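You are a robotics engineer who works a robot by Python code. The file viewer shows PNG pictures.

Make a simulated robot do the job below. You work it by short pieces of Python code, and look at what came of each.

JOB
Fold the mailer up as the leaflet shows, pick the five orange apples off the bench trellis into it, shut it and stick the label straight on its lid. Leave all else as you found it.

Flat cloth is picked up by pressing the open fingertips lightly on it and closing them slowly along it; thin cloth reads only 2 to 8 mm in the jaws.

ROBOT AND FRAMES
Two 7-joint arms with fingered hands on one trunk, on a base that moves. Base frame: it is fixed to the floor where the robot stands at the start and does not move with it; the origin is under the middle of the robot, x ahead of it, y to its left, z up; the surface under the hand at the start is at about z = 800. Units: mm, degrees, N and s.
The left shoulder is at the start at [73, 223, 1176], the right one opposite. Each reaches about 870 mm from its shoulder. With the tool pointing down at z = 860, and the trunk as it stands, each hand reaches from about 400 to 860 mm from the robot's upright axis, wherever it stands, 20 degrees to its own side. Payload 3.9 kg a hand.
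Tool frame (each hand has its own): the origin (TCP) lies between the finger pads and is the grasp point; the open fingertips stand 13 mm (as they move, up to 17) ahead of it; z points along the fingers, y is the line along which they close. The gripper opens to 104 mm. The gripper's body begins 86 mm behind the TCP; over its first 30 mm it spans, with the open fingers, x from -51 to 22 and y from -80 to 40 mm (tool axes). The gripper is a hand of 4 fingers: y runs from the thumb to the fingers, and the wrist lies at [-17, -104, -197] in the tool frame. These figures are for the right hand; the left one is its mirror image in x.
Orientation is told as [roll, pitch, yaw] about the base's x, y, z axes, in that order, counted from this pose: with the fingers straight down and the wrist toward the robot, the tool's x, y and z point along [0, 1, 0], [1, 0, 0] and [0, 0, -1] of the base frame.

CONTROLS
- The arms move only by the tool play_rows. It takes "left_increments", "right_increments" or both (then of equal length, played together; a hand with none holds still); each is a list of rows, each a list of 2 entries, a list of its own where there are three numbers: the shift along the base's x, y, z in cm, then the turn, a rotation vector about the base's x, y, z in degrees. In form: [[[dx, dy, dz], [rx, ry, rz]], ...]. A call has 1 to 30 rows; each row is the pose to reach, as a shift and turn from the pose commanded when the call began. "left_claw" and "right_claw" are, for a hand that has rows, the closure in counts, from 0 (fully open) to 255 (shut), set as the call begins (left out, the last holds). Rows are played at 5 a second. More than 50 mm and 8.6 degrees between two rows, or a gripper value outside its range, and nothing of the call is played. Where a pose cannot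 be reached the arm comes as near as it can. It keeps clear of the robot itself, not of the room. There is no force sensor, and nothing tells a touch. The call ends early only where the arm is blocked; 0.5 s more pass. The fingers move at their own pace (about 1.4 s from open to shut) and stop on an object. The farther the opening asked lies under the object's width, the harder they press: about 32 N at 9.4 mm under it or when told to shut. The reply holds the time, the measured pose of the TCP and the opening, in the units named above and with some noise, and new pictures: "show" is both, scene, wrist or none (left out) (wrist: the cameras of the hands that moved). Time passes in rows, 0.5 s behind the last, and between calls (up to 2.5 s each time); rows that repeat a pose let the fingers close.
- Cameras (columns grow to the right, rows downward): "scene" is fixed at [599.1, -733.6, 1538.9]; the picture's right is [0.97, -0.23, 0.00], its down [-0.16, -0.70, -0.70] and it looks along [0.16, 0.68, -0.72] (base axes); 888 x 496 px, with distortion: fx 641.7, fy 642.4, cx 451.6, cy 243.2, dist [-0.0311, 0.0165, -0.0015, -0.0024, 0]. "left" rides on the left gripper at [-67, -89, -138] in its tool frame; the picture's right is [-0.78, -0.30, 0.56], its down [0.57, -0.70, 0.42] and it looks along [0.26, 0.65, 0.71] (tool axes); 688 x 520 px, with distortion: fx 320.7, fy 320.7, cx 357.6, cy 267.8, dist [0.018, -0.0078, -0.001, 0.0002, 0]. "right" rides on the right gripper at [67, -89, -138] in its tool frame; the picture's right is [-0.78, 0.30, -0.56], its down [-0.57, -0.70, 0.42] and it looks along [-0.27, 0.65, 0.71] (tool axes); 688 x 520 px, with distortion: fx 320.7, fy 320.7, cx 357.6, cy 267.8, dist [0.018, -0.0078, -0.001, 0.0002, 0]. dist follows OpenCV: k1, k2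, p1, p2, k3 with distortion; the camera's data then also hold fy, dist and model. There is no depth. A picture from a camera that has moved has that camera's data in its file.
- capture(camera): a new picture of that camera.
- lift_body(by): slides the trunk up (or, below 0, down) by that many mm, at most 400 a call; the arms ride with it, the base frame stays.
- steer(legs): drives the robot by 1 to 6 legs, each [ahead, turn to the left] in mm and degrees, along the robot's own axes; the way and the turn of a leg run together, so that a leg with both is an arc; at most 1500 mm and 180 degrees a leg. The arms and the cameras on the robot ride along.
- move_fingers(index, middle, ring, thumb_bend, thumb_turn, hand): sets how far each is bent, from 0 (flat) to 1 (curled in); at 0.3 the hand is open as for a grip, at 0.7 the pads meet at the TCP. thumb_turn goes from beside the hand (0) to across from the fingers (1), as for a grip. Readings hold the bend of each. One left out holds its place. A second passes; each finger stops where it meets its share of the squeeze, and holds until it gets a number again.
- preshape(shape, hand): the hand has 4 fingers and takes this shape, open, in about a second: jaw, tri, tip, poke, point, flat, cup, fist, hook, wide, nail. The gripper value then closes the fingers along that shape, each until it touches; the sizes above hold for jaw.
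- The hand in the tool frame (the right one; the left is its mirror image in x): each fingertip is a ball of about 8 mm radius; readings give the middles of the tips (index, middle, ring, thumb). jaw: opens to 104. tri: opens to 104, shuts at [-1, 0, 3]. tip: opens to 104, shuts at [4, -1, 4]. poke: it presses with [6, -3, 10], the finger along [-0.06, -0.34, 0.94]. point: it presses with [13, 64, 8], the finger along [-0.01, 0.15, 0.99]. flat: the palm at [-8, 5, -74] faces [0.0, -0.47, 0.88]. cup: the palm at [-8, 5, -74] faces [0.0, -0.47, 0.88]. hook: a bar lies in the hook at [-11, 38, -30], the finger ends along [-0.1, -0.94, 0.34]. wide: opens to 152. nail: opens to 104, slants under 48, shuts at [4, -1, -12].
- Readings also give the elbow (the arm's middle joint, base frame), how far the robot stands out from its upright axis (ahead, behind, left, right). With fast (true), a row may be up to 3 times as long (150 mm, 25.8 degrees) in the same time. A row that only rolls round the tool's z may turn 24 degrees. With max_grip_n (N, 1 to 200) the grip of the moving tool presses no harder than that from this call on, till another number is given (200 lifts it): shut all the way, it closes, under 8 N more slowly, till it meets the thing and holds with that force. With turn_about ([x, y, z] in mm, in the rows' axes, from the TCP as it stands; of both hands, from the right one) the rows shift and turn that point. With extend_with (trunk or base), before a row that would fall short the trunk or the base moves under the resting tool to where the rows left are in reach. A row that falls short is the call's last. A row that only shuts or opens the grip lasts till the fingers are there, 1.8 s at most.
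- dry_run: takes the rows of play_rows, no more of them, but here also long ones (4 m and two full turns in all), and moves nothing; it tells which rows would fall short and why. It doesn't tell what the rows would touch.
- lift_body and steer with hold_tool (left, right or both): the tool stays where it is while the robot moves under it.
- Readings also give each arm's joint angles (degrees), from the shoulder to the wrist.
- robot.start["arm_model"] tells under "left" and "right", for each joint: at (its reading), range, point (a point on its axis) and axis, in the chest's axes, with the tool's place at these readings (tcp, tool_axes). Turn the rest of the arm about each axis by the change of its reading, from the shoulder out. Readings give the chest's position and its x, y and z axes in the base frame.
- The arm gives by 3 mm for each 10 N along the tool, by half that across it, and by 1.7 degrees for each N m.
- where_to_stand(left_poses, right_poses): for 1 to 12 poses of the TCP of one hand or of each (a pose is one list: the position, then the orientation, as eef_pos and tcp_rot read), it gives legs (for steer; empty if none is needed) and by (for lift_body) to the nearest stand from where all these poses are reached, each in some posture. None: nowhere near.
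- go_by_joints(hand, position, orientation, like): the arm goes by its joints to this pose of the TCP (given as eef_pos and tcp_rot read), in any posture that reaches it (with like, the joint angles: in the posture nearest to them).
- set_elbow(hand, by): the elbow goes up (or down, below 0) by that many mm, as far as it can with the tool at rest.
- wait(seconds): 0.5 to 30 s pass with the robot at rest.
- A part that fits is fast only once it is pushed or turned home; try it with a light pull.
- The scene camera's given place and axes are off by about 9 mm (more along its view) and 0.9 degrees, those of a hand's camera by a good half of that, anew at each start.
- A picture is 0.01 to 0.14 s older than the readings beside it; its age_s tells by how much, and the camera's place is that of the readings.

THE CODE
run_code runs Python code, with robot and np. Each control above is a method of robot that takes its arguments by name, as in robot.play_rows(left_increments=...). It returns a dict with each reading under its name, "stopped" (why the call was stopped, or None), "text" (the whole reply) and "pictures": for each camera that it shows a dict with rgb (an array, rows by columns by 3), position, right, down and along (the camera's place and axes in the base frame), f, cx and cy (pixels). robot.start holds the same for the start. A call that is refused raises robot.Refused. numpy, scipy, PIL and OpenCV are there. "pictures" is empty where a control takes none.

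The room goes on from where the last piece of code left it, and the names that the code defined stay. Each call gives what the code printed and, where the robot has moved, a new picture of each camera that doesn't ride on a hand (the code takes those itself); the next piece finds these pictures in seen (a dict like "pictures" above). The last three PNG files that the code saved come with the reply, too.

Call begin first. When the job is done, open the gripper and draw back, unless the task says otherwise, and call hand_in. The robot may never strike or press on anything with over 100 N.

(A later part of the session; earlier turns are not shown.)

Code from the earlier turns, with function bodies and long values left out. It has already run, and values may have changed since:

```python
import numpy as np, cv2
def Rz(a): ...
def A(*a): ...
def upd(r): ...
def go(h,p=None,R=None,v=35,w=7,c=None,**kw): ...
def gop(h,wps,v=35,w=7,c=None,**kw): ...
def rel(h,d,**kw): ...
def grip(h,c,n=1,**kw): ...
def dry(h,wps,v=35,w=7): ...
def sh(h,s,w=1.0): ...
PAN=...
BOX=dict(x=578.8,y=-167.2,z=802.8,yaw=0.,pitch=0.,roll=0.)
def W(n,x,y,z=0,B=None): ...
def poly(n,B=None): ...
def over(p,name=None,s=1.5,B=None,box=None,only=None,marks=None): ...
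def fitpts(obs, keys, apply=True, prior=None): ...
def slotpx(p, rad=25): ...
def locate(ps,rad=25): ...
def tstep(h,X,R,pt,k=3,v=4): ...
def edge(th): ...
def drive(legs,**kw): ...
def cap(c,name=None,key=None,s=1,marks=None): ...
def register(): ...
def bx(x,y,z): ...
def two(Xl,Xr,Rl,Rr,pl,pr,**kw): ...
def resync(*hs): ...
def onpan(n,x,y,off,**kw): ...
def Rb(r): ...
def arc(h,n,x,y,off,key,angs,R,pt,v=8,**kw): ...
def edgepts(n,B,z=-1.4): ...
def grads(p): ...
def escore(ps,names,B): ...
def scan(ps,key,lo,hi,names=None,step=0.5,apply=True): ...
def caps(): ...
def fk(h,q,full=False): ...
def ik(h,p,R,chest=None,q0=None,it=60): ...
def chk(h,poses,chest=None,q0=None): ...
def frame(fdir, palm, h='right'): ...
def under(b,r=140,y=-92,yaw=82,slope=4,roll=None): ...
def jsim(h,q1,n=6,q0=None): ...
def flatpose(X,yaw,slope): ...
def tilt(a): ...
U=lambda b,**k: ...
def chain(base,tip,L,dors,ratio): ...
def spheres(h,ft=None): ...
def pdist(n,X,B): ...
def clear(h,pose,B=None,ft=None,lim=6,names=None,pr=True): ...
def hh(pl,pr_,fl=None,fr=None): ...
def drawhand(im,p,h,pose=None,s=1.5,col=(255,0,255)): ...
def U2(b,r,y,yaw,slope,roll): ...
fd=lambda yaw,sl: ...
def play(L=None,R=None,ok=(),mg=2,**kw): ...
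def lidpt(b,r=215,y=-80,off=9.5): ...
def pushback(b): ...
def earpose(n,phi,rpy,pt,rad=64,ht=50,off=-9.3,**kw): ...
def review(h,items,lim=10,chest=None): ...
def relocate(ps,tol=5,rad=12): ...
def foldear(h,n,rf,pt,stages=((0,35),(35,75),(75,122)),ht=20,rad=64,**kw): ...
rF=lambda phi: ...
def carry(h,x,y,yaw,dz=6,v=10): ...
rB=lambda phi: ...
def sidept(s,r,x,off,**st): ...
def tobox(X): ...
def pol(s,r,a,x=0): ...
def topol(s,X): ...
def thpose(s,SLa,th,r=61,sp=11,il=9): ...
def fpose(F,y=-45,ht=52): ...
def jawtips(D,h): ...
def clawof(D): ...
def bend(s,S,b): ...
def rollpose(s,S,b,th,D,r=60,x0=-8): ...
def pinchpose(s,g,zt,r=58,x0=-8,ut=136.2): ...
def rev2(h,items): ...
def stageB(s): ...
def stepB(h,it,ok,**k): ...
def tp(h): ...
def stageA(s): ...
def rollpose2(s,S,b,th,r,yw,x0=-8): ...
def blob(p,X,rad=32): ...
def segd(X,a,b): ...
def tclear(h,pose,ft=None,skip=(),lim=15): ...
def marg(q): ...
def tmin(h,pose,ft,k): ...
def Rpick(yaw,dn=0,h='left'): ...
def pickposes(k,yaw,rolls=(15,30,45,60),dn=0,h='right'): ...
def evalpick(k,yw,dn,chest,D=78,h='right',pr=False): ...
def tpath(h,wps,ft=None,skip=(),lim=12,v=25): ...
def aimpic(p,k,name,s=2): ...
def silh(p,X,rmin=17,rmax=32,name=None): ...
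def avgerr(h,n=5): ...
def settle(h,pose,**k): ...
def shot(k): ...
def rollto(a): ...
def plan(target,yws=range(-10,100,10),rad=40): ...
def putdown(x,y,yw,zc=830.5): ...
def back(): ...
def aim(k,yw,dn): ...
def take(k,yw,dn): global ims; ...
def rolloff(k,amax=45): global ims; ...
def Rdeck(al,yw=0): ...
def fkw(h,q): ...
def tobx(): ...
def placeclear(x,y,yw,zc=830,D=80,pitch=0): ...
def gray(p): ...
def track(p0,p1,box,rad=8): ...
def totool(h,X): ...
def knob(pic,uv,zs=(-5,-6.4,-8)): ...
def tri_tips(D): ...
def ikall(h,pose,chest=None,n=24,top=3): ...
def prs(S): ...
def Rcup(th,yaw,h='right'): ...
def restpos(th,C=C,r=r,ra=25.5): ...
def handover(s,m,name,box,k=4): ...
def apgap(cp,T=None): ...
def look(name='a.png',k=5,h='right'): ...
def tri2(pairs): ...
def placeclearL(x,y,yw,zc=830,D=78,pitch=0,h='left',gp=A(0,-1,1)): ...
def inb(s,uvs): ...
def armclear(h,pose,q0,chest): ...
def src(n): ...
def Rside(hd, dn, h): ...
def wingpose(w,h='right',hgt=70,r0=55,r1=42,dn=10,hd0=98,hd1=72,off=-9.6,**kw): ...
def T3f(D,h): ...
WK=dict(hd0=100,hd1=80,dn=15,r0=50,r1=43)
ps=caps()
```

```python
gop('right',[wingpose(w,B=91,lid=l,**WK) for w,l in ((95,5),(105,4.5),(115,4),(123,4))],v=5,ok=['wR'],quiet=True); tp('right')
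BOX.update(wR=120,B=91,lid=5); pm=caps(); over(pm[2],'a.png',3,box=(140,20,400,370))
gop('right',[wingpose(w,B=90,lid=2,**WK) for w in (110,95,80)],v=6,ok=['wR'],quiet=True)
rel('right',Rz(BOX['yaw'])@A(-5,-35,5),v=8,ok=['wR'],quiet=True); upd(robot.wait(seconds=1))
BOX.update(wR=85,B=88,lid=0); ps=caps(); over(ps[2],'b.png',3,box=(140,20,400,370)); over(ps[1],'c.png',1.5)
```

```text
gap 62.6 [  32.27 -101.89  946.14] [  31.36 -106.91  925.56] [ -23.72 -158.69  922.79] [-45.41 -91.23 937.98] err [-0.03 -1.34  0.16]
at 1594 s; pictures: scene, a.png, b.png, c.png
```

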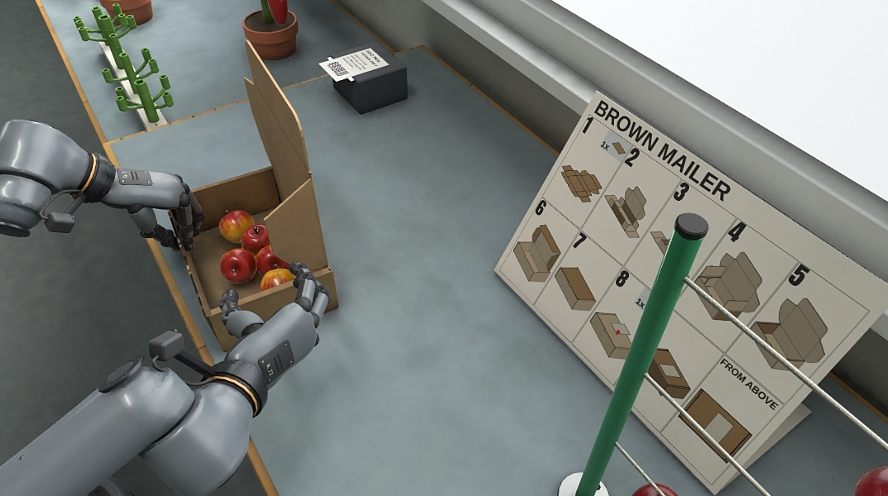

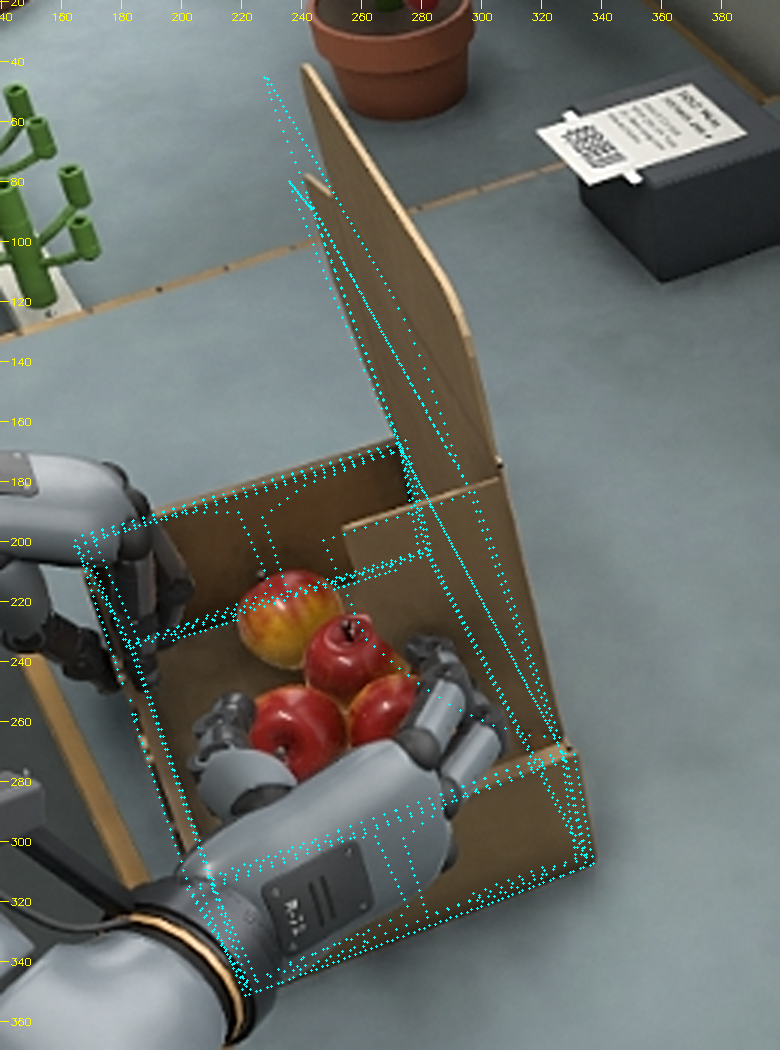

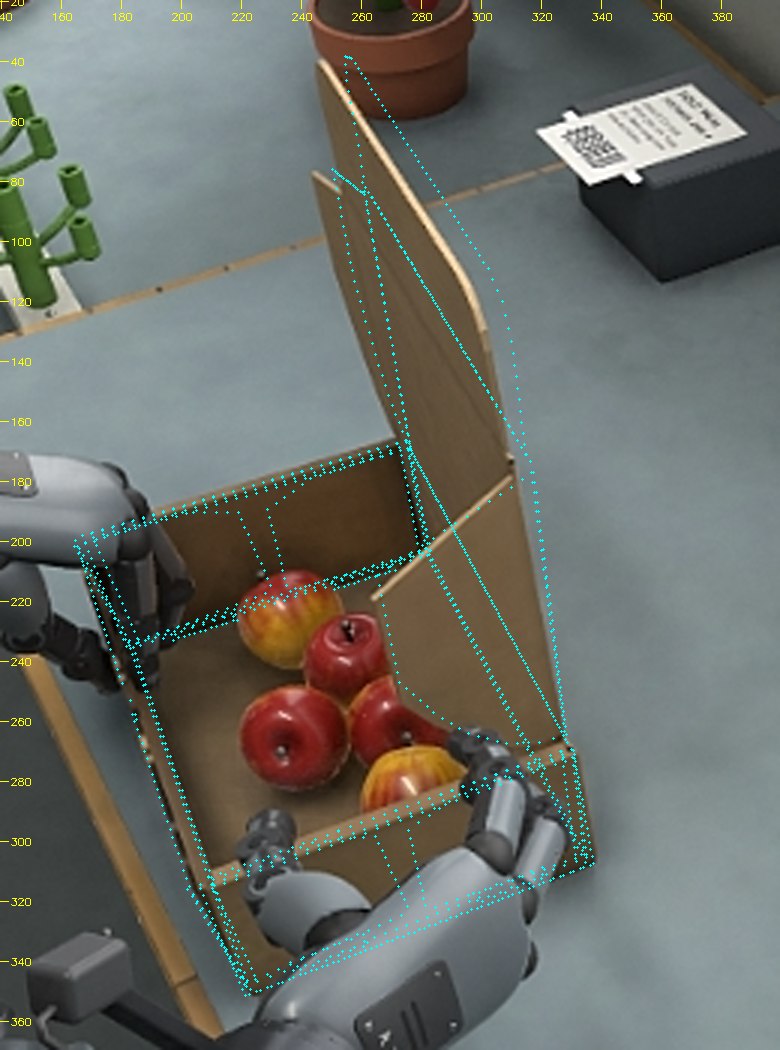

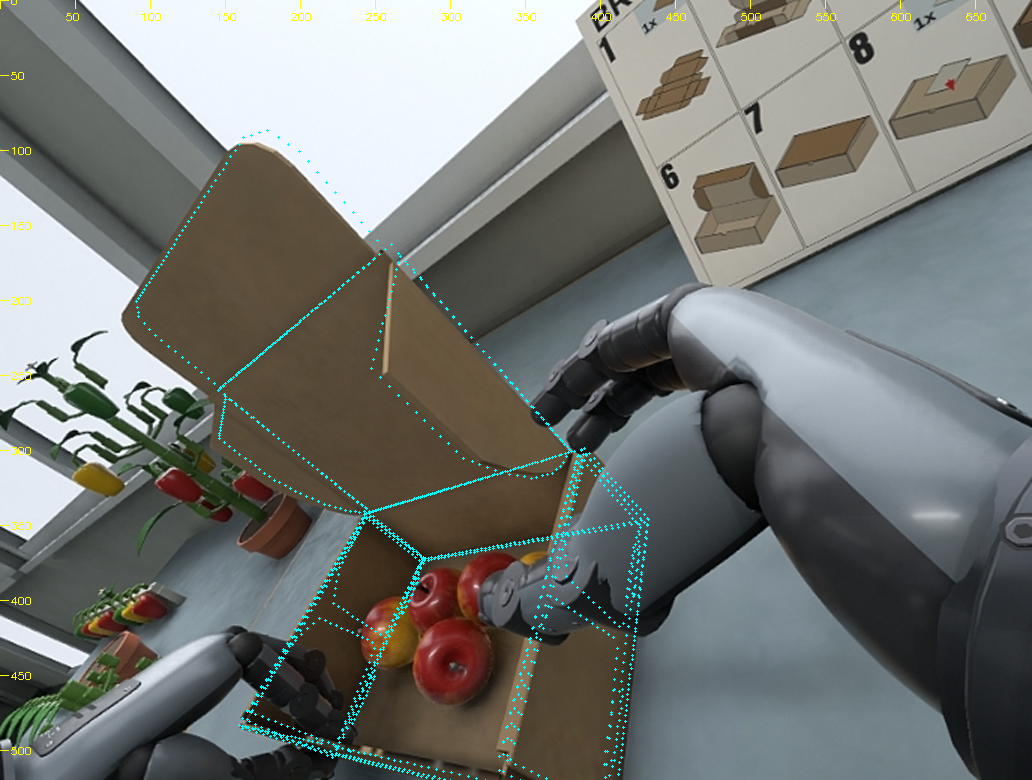

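```python
BOX.update(B=90.5,lid=0,wR=115)
fitpts([(pm[2],'wR',(288,-183.5),(254,196.7)),(pm[2],'wR',(311.5,-114.8),(305.3,180.3))],['lid','wR'])
BOX.update(wR=82)
fitpts([(ps[2],'wR',(288,-183.5),(264.0,220.3)),(ps[2],'wR',(311.5,-114.8),(310,180)),(ps[1],'wR',(288,-183.5),(256.5,249)),(ps[1],'wR',(311.5,-114.8),(259.5,175.5))],['lid','wR','y'],apply=False)
fitpts([(ps[2],'wR',(288,-183.5),(264.0,220.3)),(ps[2],'wR',(311.5,-114.8),(310,180)),(ps[1],'wR',(288,-183.5),(256.5,249)),(ps[1],'wR',(311.5,-114.8),(259.5,175.5))],['lid','wR'])
```

```text
fit {'lid': 1.8, 'wR': 117.8} res [-1.  -0.3  0.7  0.3]
fit {'lid': -0.2, 'wR': 74.8, 'y': -188.8} res [-0.9  0.6 -0.4 -0.6 -0.4 -0.7  1.   0.8]
fit {'lid': -0.2, 'wR': 74.8} res [-0.9  0.6 -0.4 -0.6 -0.4 -0.7  1.   0.8]
at 1594 s; pictures: none, as the robot has not moved
```

```python
WK=dict(hd0=100,hd1=74,dn=15,r0=54,r1=47)
gop('right',[wingpose(65,B=90.5,lid=0,**WK)],v=10,ok=['wR'],quiet=True)
gop('right',[wingpose(w,B=90.5,lid=0,**WK) for w in (80,95,110,120,130,138)],v=5,ok=['wR'],quiet=True); tp('right')
BOX.update(wR=135,B=90.5,lid=0); pm=caps(); over(pm[2],'a.png',3,box=(140,20,400,370))
gop('right',[wingpose(w,B=90.5,lid=0,**WK) for w in (125,110,95,80)],v=6,ok=['wR'],quiet=True)
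rel('right',Rz(BOX['yaw'])@A(-5,-35,5),v=8,ok=['wR'],quiet=True); upd(robot.wait(seconds=1))
BOX.update(wR=88); ps=caps(); over(ps[2],'b.png',3,box=(140,20,400,370)); over(ps[1],'c.png',1.5)
```

```text
gap 63.5 [ 39.92 -85.65 947.74] [ 39.22 -92.27 928.16] [ -23.27 -134.82  925.47] [-34.19 -64.7  940.15] err [-0.27  0.69 -0.99]
at 1604 s; pictures: scene, a.png, b.png, c.png
```

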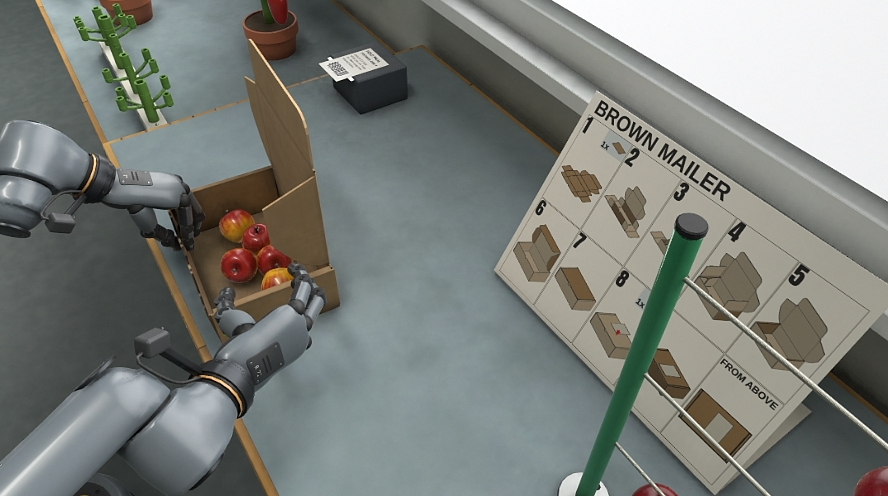

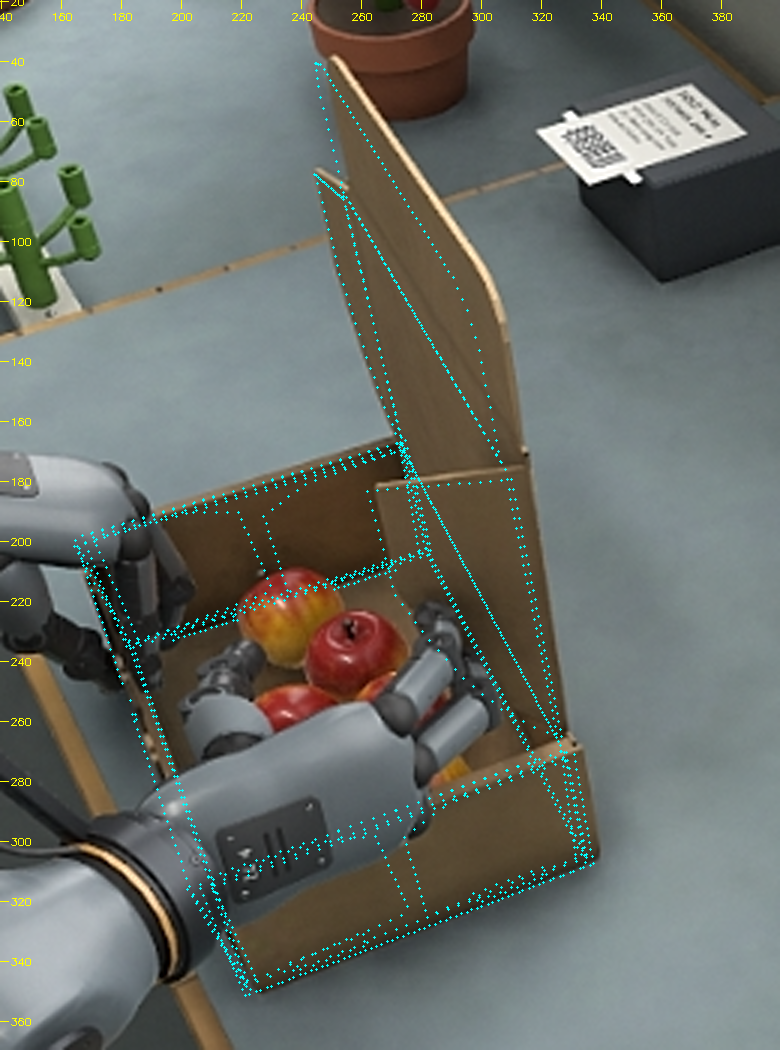

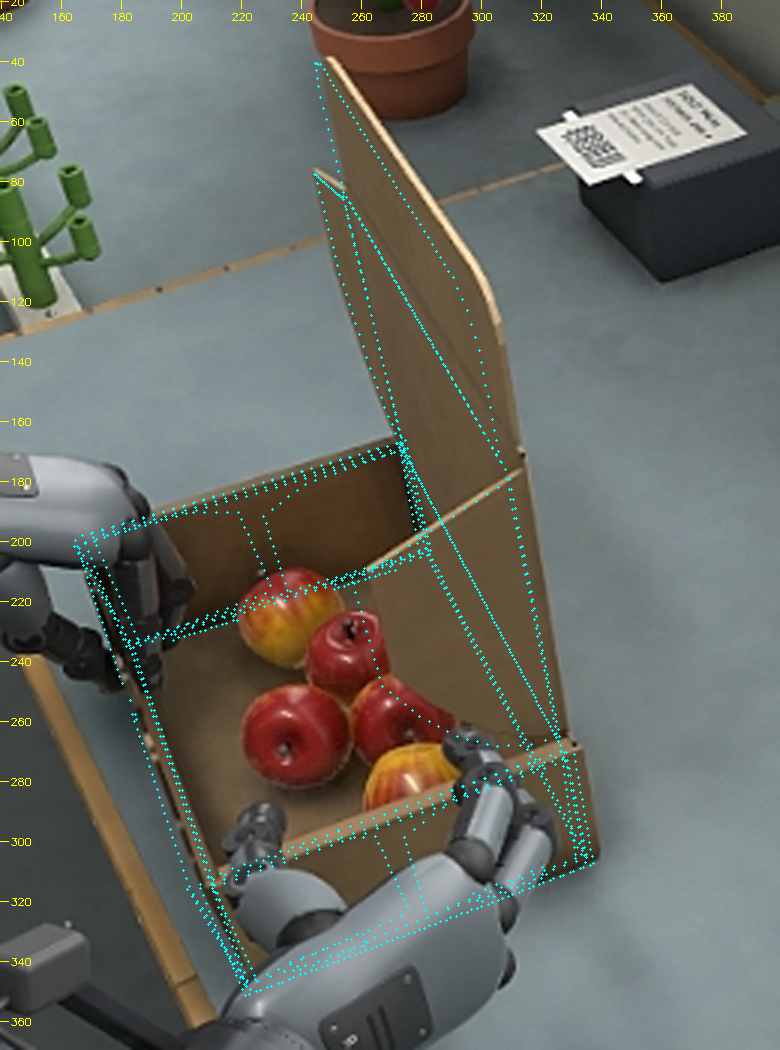

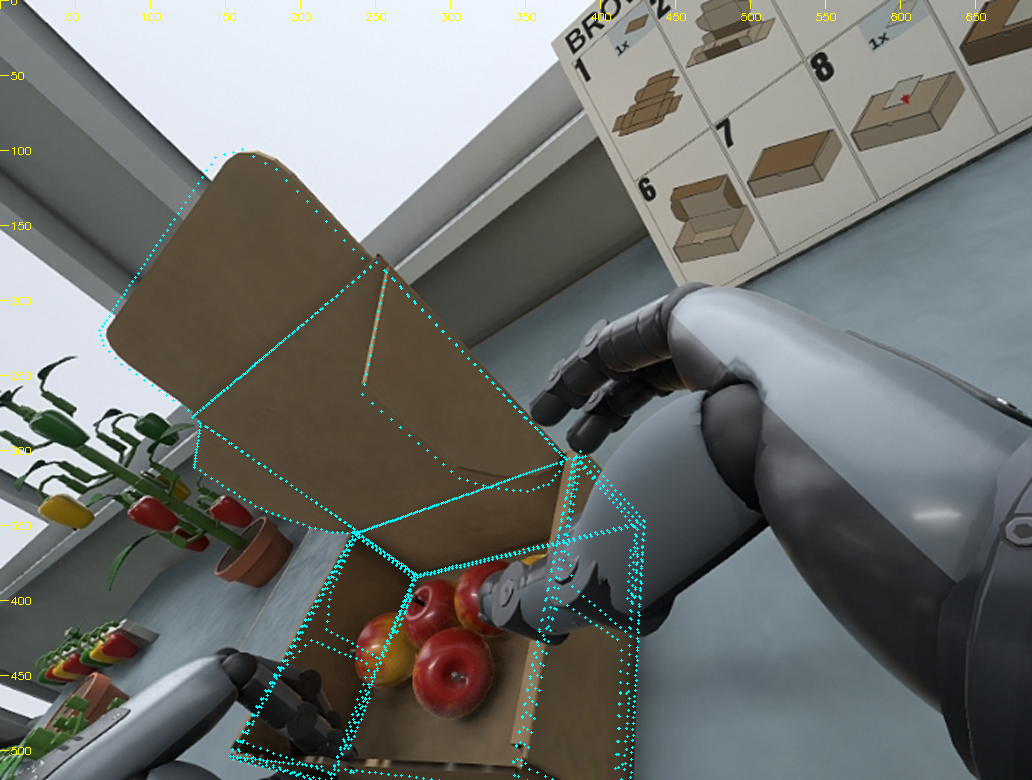

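```python
rel('left',[0,0,6],v=3,ok='all',quiet=True); grip('left',185,n=3,ok='all',quiet=True,max_grip_n=200); rel('left',[0,0,75],v=12,ok='all',quiet=True)
go('left',bx(-110,200,980),Rb([0,0,-25]),v=25,quiet=True)
go('right',bx(-90,-190,1000),Rb([0,-5,20]),v=25,quiet=True)
sh('left','tri',1.0); grip('left',100,n=3,quiet=True); sh('right','jaw',1.0); grip('right',185,n=3,quiet=True)
ps=caps(); over(ps[2],'a.png',3,box=(140,20,400,370)); over(ps[1],'b.png',2,box=(80,0,600,400)); print(src('escore'))
```

```text
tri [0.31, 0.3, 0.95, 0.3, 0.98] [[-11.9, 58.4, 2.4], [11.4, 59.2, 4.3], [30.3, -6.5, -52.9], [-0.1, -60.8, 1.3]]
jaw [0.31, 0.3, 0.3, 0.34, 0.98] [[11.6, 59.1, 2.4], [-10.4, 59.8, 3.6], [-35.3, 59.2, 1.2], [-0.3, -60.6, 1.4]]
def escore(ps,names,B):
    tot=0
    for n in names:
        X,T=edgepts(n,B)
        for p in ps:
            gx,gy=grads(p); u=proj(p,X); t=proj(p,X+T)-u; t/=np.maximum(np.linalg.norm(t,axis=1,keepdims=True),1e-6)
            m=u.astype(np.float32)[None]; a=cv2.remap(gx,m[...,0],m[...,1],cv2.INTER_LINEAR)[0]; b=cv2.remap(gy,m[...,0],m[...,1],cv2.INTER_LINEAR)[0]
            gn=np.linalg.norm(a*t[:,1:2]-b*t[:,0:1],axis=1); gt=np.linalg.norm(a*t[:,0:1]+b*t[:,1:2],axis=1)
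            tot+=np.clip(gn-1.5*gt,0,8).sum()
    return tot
at 1622 s; pictures: scene, a.png, b.png
```

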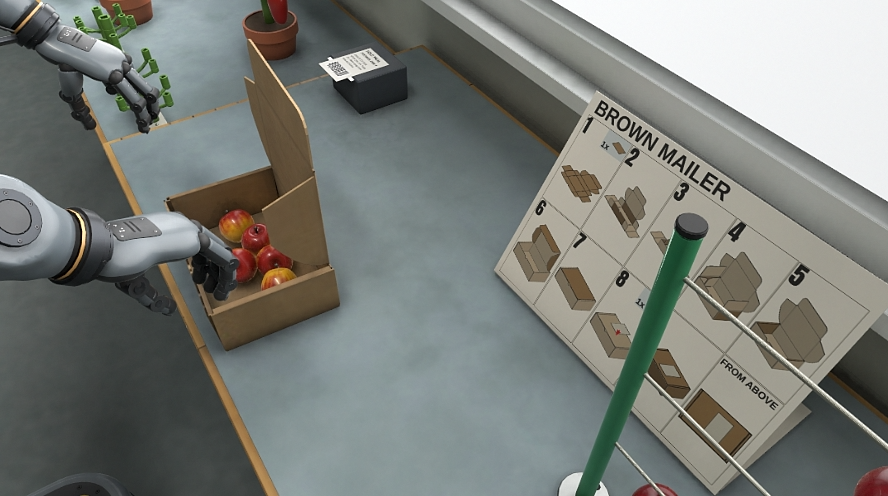

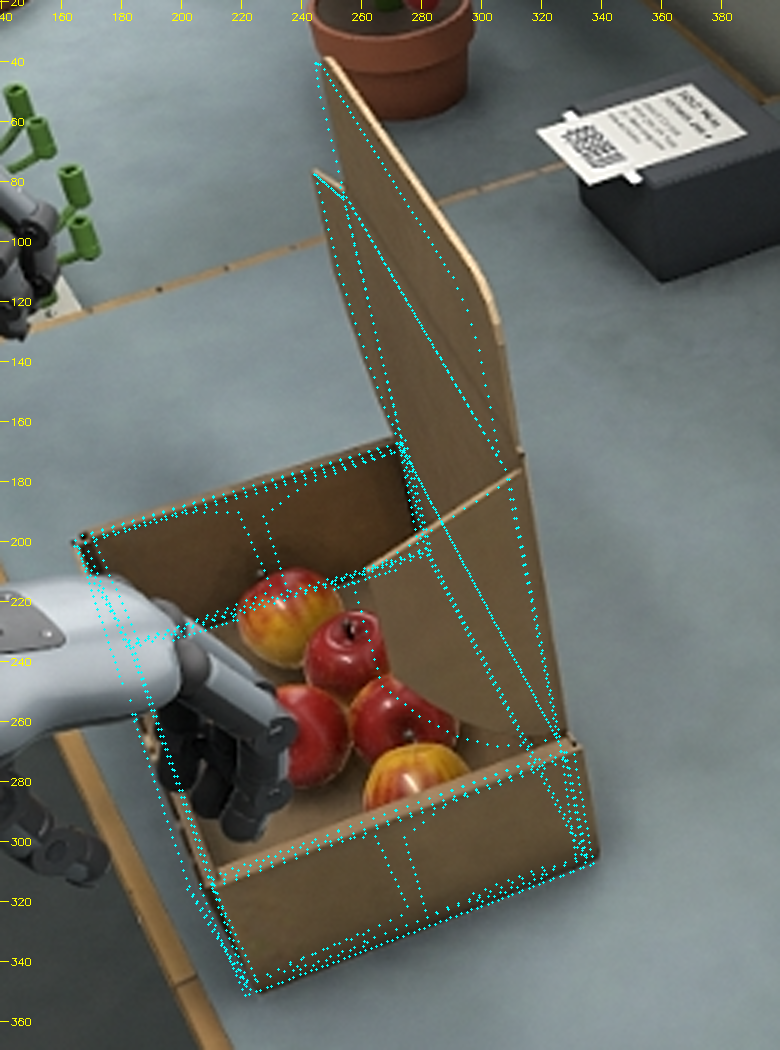

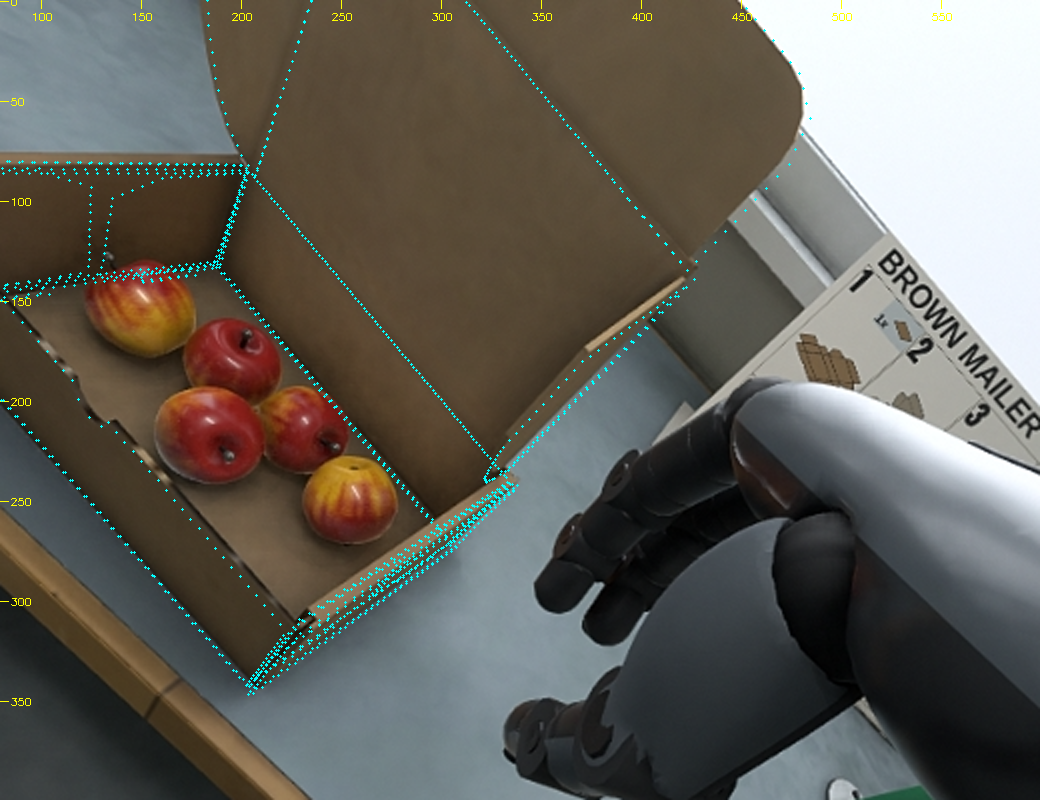

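```python
from scipy.optimize import minimize
def efit(ps,keys,names,step=1.5):
    x0=np.array([BOX[k] for k in keys],float)
    f=lambda x:-escore(ps,names,{**BOX,**dict(zip(keys,x))})
    r=minimize(f,x0,method='Nelder-Mead',options=dict(initial_simplex=np.vstack([x0,x0+np.eye(len(keys))*step]),maxfev=400,xatol=.1,fatol=1))
    print('efit',{k:round(float(v),1) for k,v in zip(keys,r.x)},round(-f(x0)),'->',round(-r.fun)); BOX.update(zip(keys,r.x))
fitpts([(ps[2],'base',(-81.25,-126),(226.5,348.5)),(ps[2],'base',(81.25,-126),(338.5,304.5)),(ps[2],'spL',tuple(PAN['spL'][3][0]),(167,199))][:2]+[(ps[2],'F',(-159.7,122.2),(165,200.5)),(ps[2],'F',(-159.7,-122.2),(207,314)),(ps[2],'lid',(318.2,-114.8),(312.5,172)),(ps[2],'wR',(288,-183.5),(261,210))],['x','y','yaw','F','lid','wR'])
over(ps[2],'a.png',3,box=(140,20,400,370))
hold=fpose(BOX['F'],-45,56)
go('right',hold[0]+A(0,0,70),hold[1],v=25,quiet=True)
go('right',*hold,v=10); grip('right',255,n=4,max_grip_n=35,ok='all',quiet=True); tp('right')
rel('right',[0,0,-7],v=3,ok='all',quiet=True); tp('right')
WK=dict(h='left',hd0=100,hd1=80,dn=15)
w0=wingpose(-14,**WK); pre=(w0[0]+Rz(BOX['yaw'])@A(0,55,15),w0[1]); pre0=(pre[0]+Rz(BOX['yaw'])@A(-50,10,20),w0[1])
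chk('left',[pre0,pre,w0]); print(dry('left',[pre0,pre,w0]+[wingpose(w,**WK) for w in range(0,140,10)])[:200])
```

```text
fit {'x': 444.9, 'y': -186.9, 'yaw': -4.2, 'F': 85.0, 'lid': -0.5, 'wR': 88.8} res [ 0.   0.9  0.4  0.1 -0.5 -0.8 -0.1 -0.6 -0.4  0.4  0.5 -0.2]
  R p=[ 355.64 -225.75  856.3 ] rpy=[-0.1 -4.9 -4.2] err=[ 0.09 -0.27 -1.07] aerr=0.1 gap=30.7 j=[22, 31, -60, 115, -6, -84, 75] elb=[60, -526, 998] t=1626.1
gap 0.7 [-79.5  -38.11 854.26] [-80.28 -56.11 854.62] [-80.22 -75.11 856.96] [-93.08 -44.85 853.71] err [ 0.04  0.17 -1.07]
gap 0.7 [-79.07 -38.56 854.  ] [-79.91 -56.56 854.35] [-79.93 -75.55 856.7 ] [-92.67 -45.25 853.37] err [ 0.41 -0.28  5.63]
  l p=[479  55 976] q=[ 25  30  11  71  99 -81   5] e=0/0 elb=[  86  174 1024] wrist=[ 425  269 1011]
  l p=[528  42 956] q=[ 39  29   7  48  99 -80  -4] e=0/0 elb=[ 144  155 1064] wrist=[474 256 991]
  l p=[524 -13 941] q=[ 34  24   4  57  97 -74  -1] e=0/0 elb=[ 129  136 1037] wrist=[470 201 976]
every row is in reach
left fingertips at the last pose, as now bent (base frame): [[497.0, 79.0, 949.0], [495.0, 84.0, 929.0], [426.0, 118.0, 925.0], [425.0, 47.0, 939.0]]
at 1629 s; pictures: scene, a.png
```

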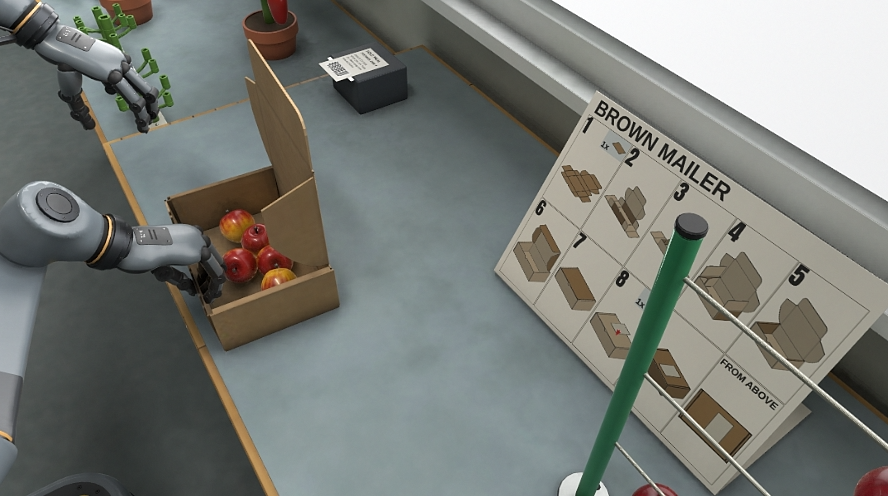

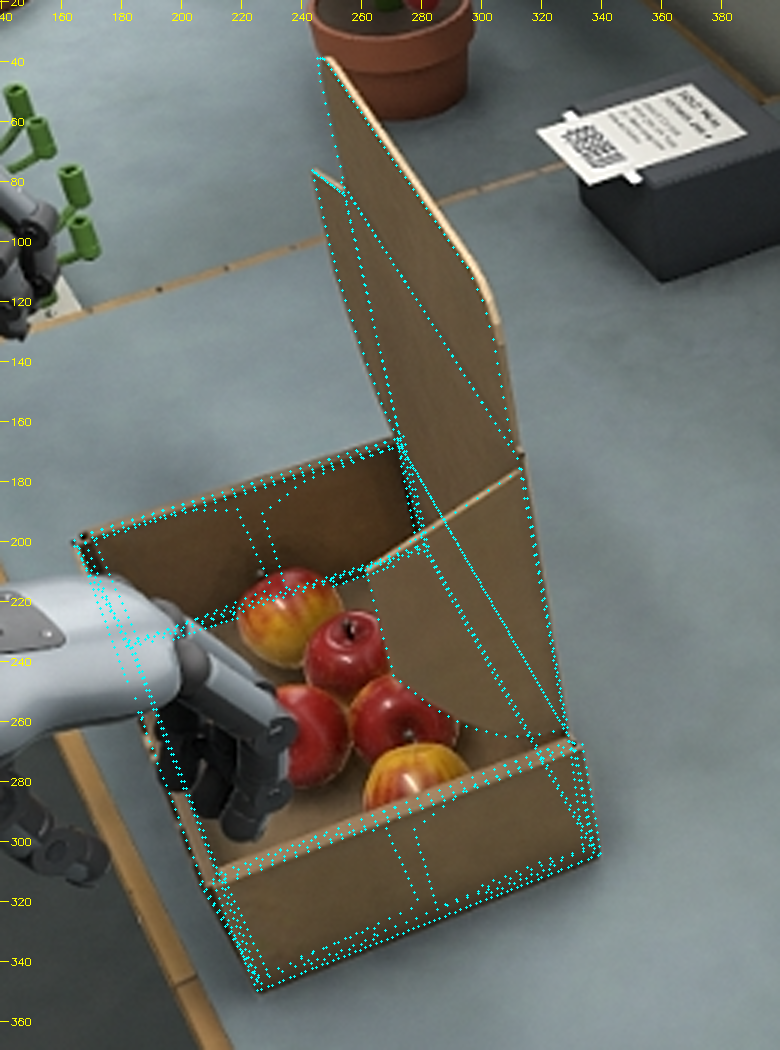

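```python
gop('left',[pre0,pre],v=20,quiet=True,mg=6); go('left',*w0,v=12,mg=4); tp('left')
WK=dict(h='left',hd0=100,hd1=74,dn=15,r0=54,r1=45)
gop('left',[wingpose(w,B=91,lid=l,**WK) for w,l in ((0,0),(12,2.5),(25,5),(35,6.5),(45,7),(55,7),(65,7),(75,6),(85,5))],v=5,ok=['wL'],quiet=True); tp('left')
BOX.update(wL=83,B=91,lid=6); ps=caps(); over(ps[0],'a.png',1.5); over(ps[2],'b.png',3,box=(140,20,400,370))
```

```text
L p=[523.54 -15.6  940.2 ] rpy=[-74.9   0.1 -14.3] err=[-0.32 -2.36 -1.12] aerr=0.2 gap=63.6 j=[37, 14, 21, 58, 79, -83, -1] elb=[139, 96, 1026] t=1634.5
gap 63.6 [103.37 163.47 948.89] [102.9  168.45 928.34] [ 69.27 236.69 925.17] [ 26.58 181.26 939.14] err [-0.32 -2.36 -1.12]
gap 64.8 [ 26.48 128.32 944.58] [ 24.04 132.89 923.41] [-29.1  187.29 919.6 ] [-52.57 121.41 933.67] err [-0.23 -0.63 -1.04]
at 1640 s; pictures: scene, a.png, b.png
```

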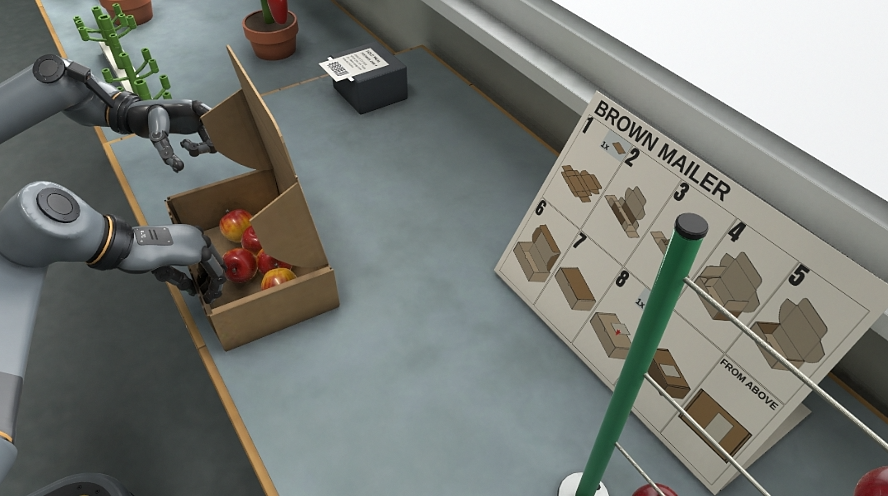

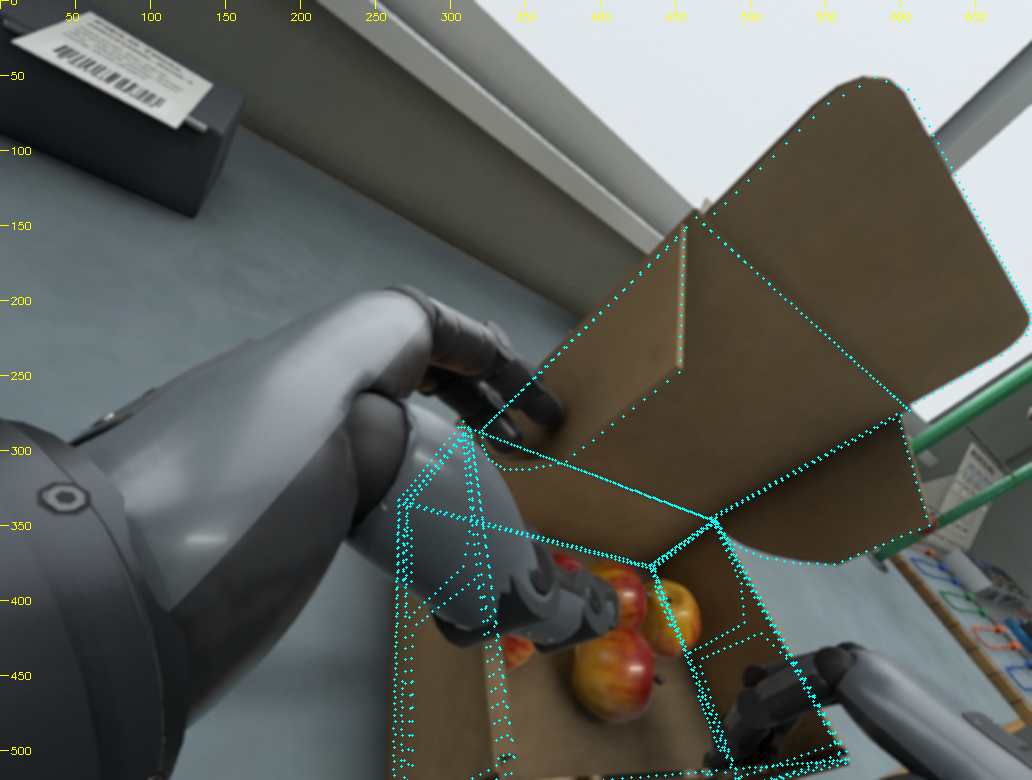

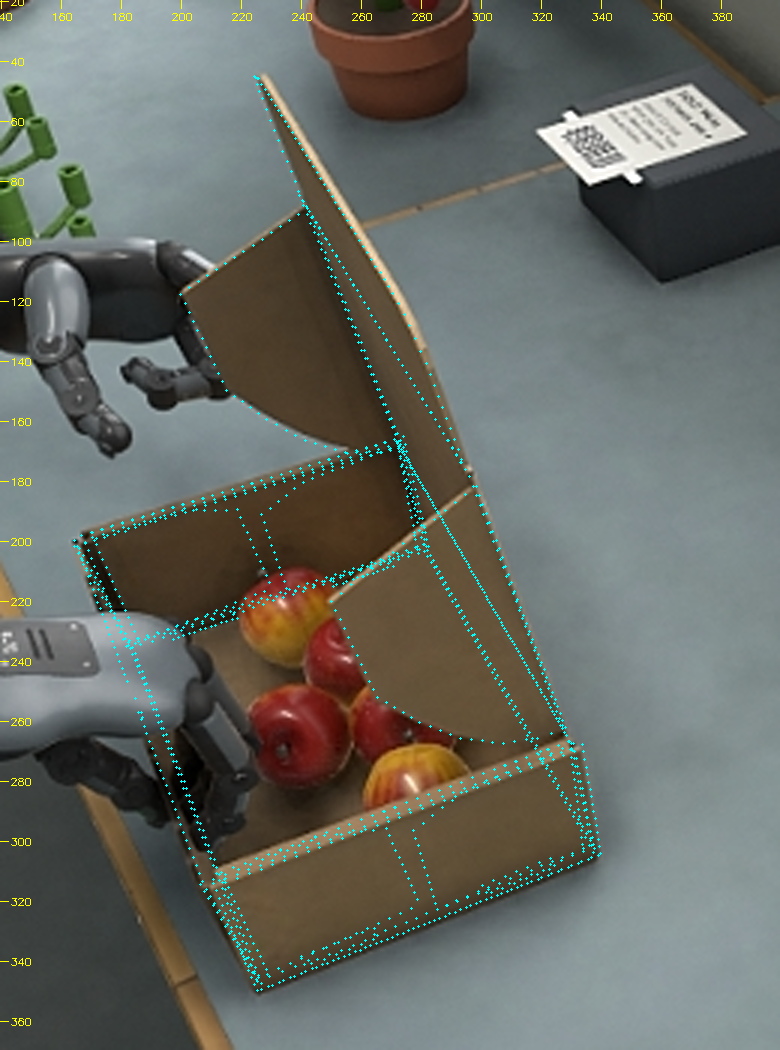

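```python
gop('left',[wingpose(w,B=90.7,lid=l,**WK) for w,l in ((95,4),(105,3),(115,2),(125,1),(133,0),(139,0))],v=5,ok=['wL'],quiet=True); tp('left')
BOX.update(wL=136,B=90.5,lid=0); pm=caps(); over(pm[2],'a.png',3,box=(140,20,400,370))
gop('left',[wingpose(w,B=90.5,lid=0,**WK) for w in (125,110,95,80)],v=6,ok=['wL'],quiet=True)
rel('left',Rz(BOX['yaw'])@A(-5,35,5),v=8,ok=['wL'],quiet=True); upd(robot.wait(seconds=1))
BOX.update(wL=88); ps=caps(); over(ps[2],'b.png',3,box=(140,20,400,370)); over(ps[0],'c.png',1.5)
```

```text
gap 63.0 [ 42.63  88.82 948.83] [ 39.69  93.36 928.48] [-22.39 137.27 924.49] [-33.6   68.25 938.61] err [-0.75  1.34 -0.87]
at 1649 s; pictures: scene, a.png, b.png, c.png
```

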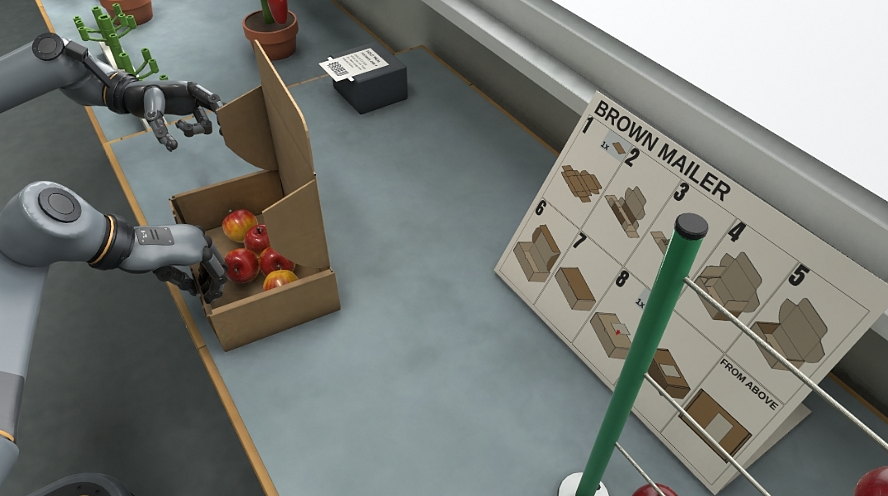

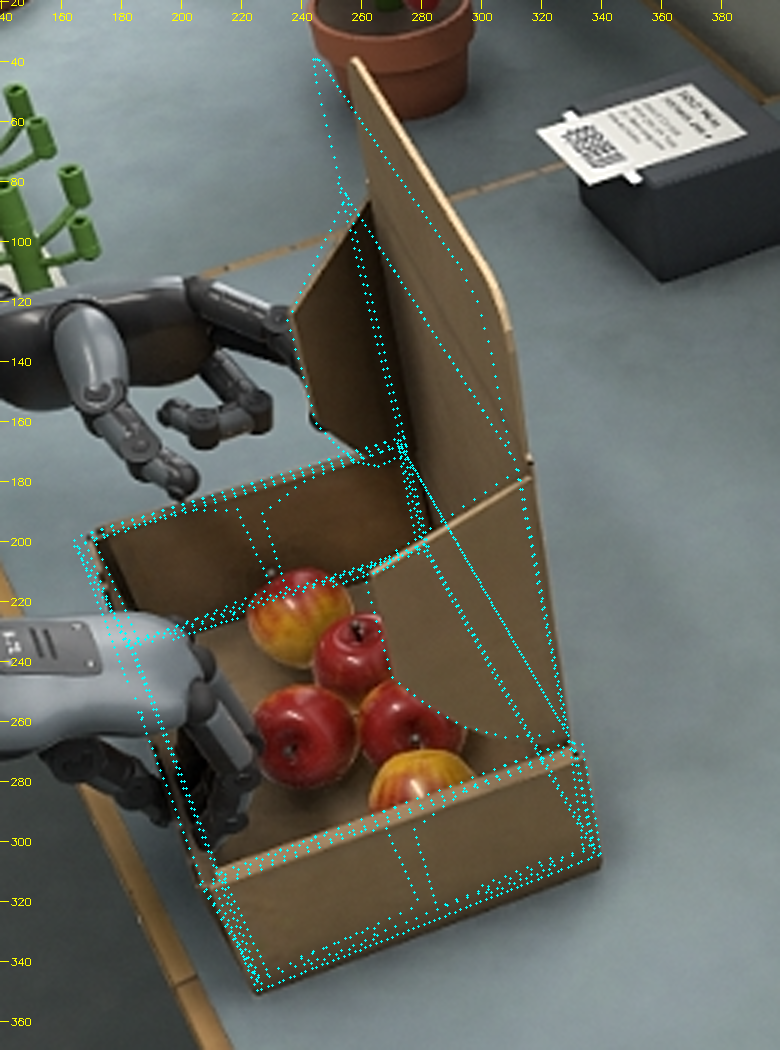

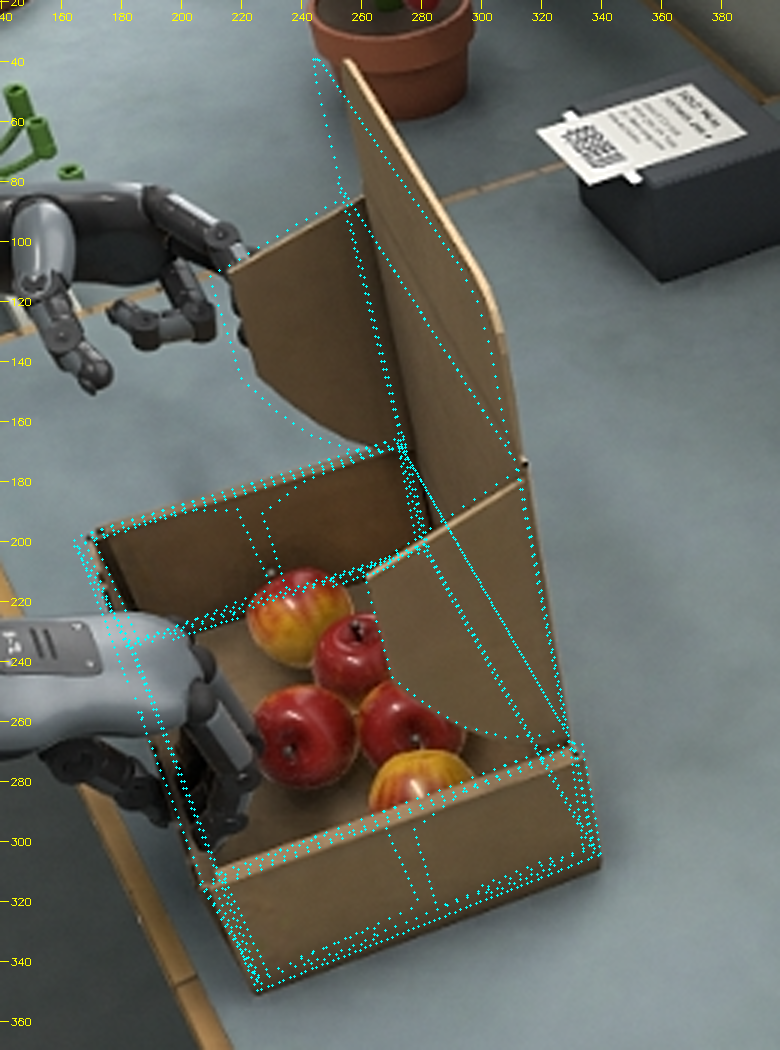

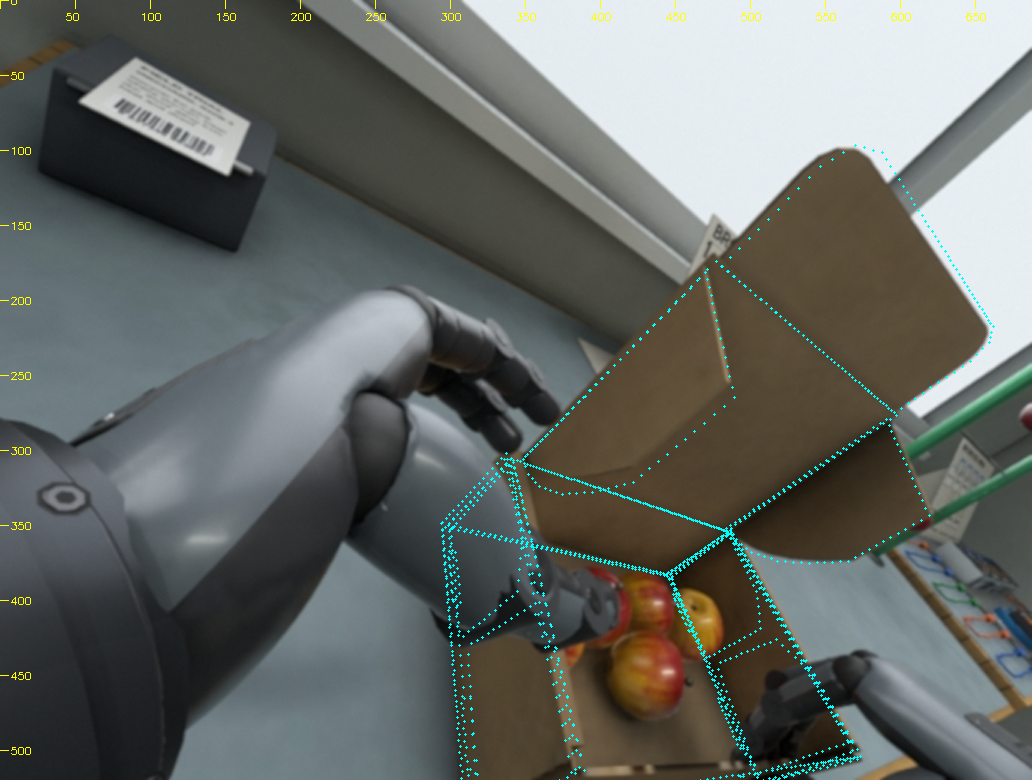

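```python
S3=lambda u,v:(140+u/3-.33,20+v/3-.33)
L15=lambda u,v:(u/1.5-.17,v/1.5-.17)
fitpts([(ps[2],'base',(-81.25,-126),S3(256,994)),(ps[2],'base',(81.25,-126),S3(601,867)),(ps[2],'F',(-159.7,122.2),S3(88,538)),(ps[2],'lid',(318.2,-114.8),S3(522,466)),(ps[2],'wR',(288,-183.5),S3(368,574)),
 (ps[2],'wL',(288,183.5),S3(231,272)),(ps[2],'wL',(311.5,114.8),S3(363,200)),(ps[0],'wL',(288,183.5),L15(728,383)),(ps[0],'wL',(311.5,114.8),L15(708,276)),(ps[0],'wR',(288,-183.5),L15(930,517))],['x','y','yaw','F','lid','wR','wL'])
over(ps[2],'b.png',3,box=(140,20,400,370)); over(ps[0],'c.png',1.5)
```

```text
fit {'x': 446.8, 'y': -192.6, 'yaw': -6.0, 'F': 85.0, 'lid': -0.6, 'wR': 91.4, 'wL': 83.8} res [ 0.9  0.5 -0.   0.3  0.2  0.5  0.1  1.6 -0.9  0.4 -1.5 -0.3  0.8  0.1 -0.3  0.8 -0.  -2.3  0.7 -1. ]
at 1649 s; pictures: b.png, c.png
```

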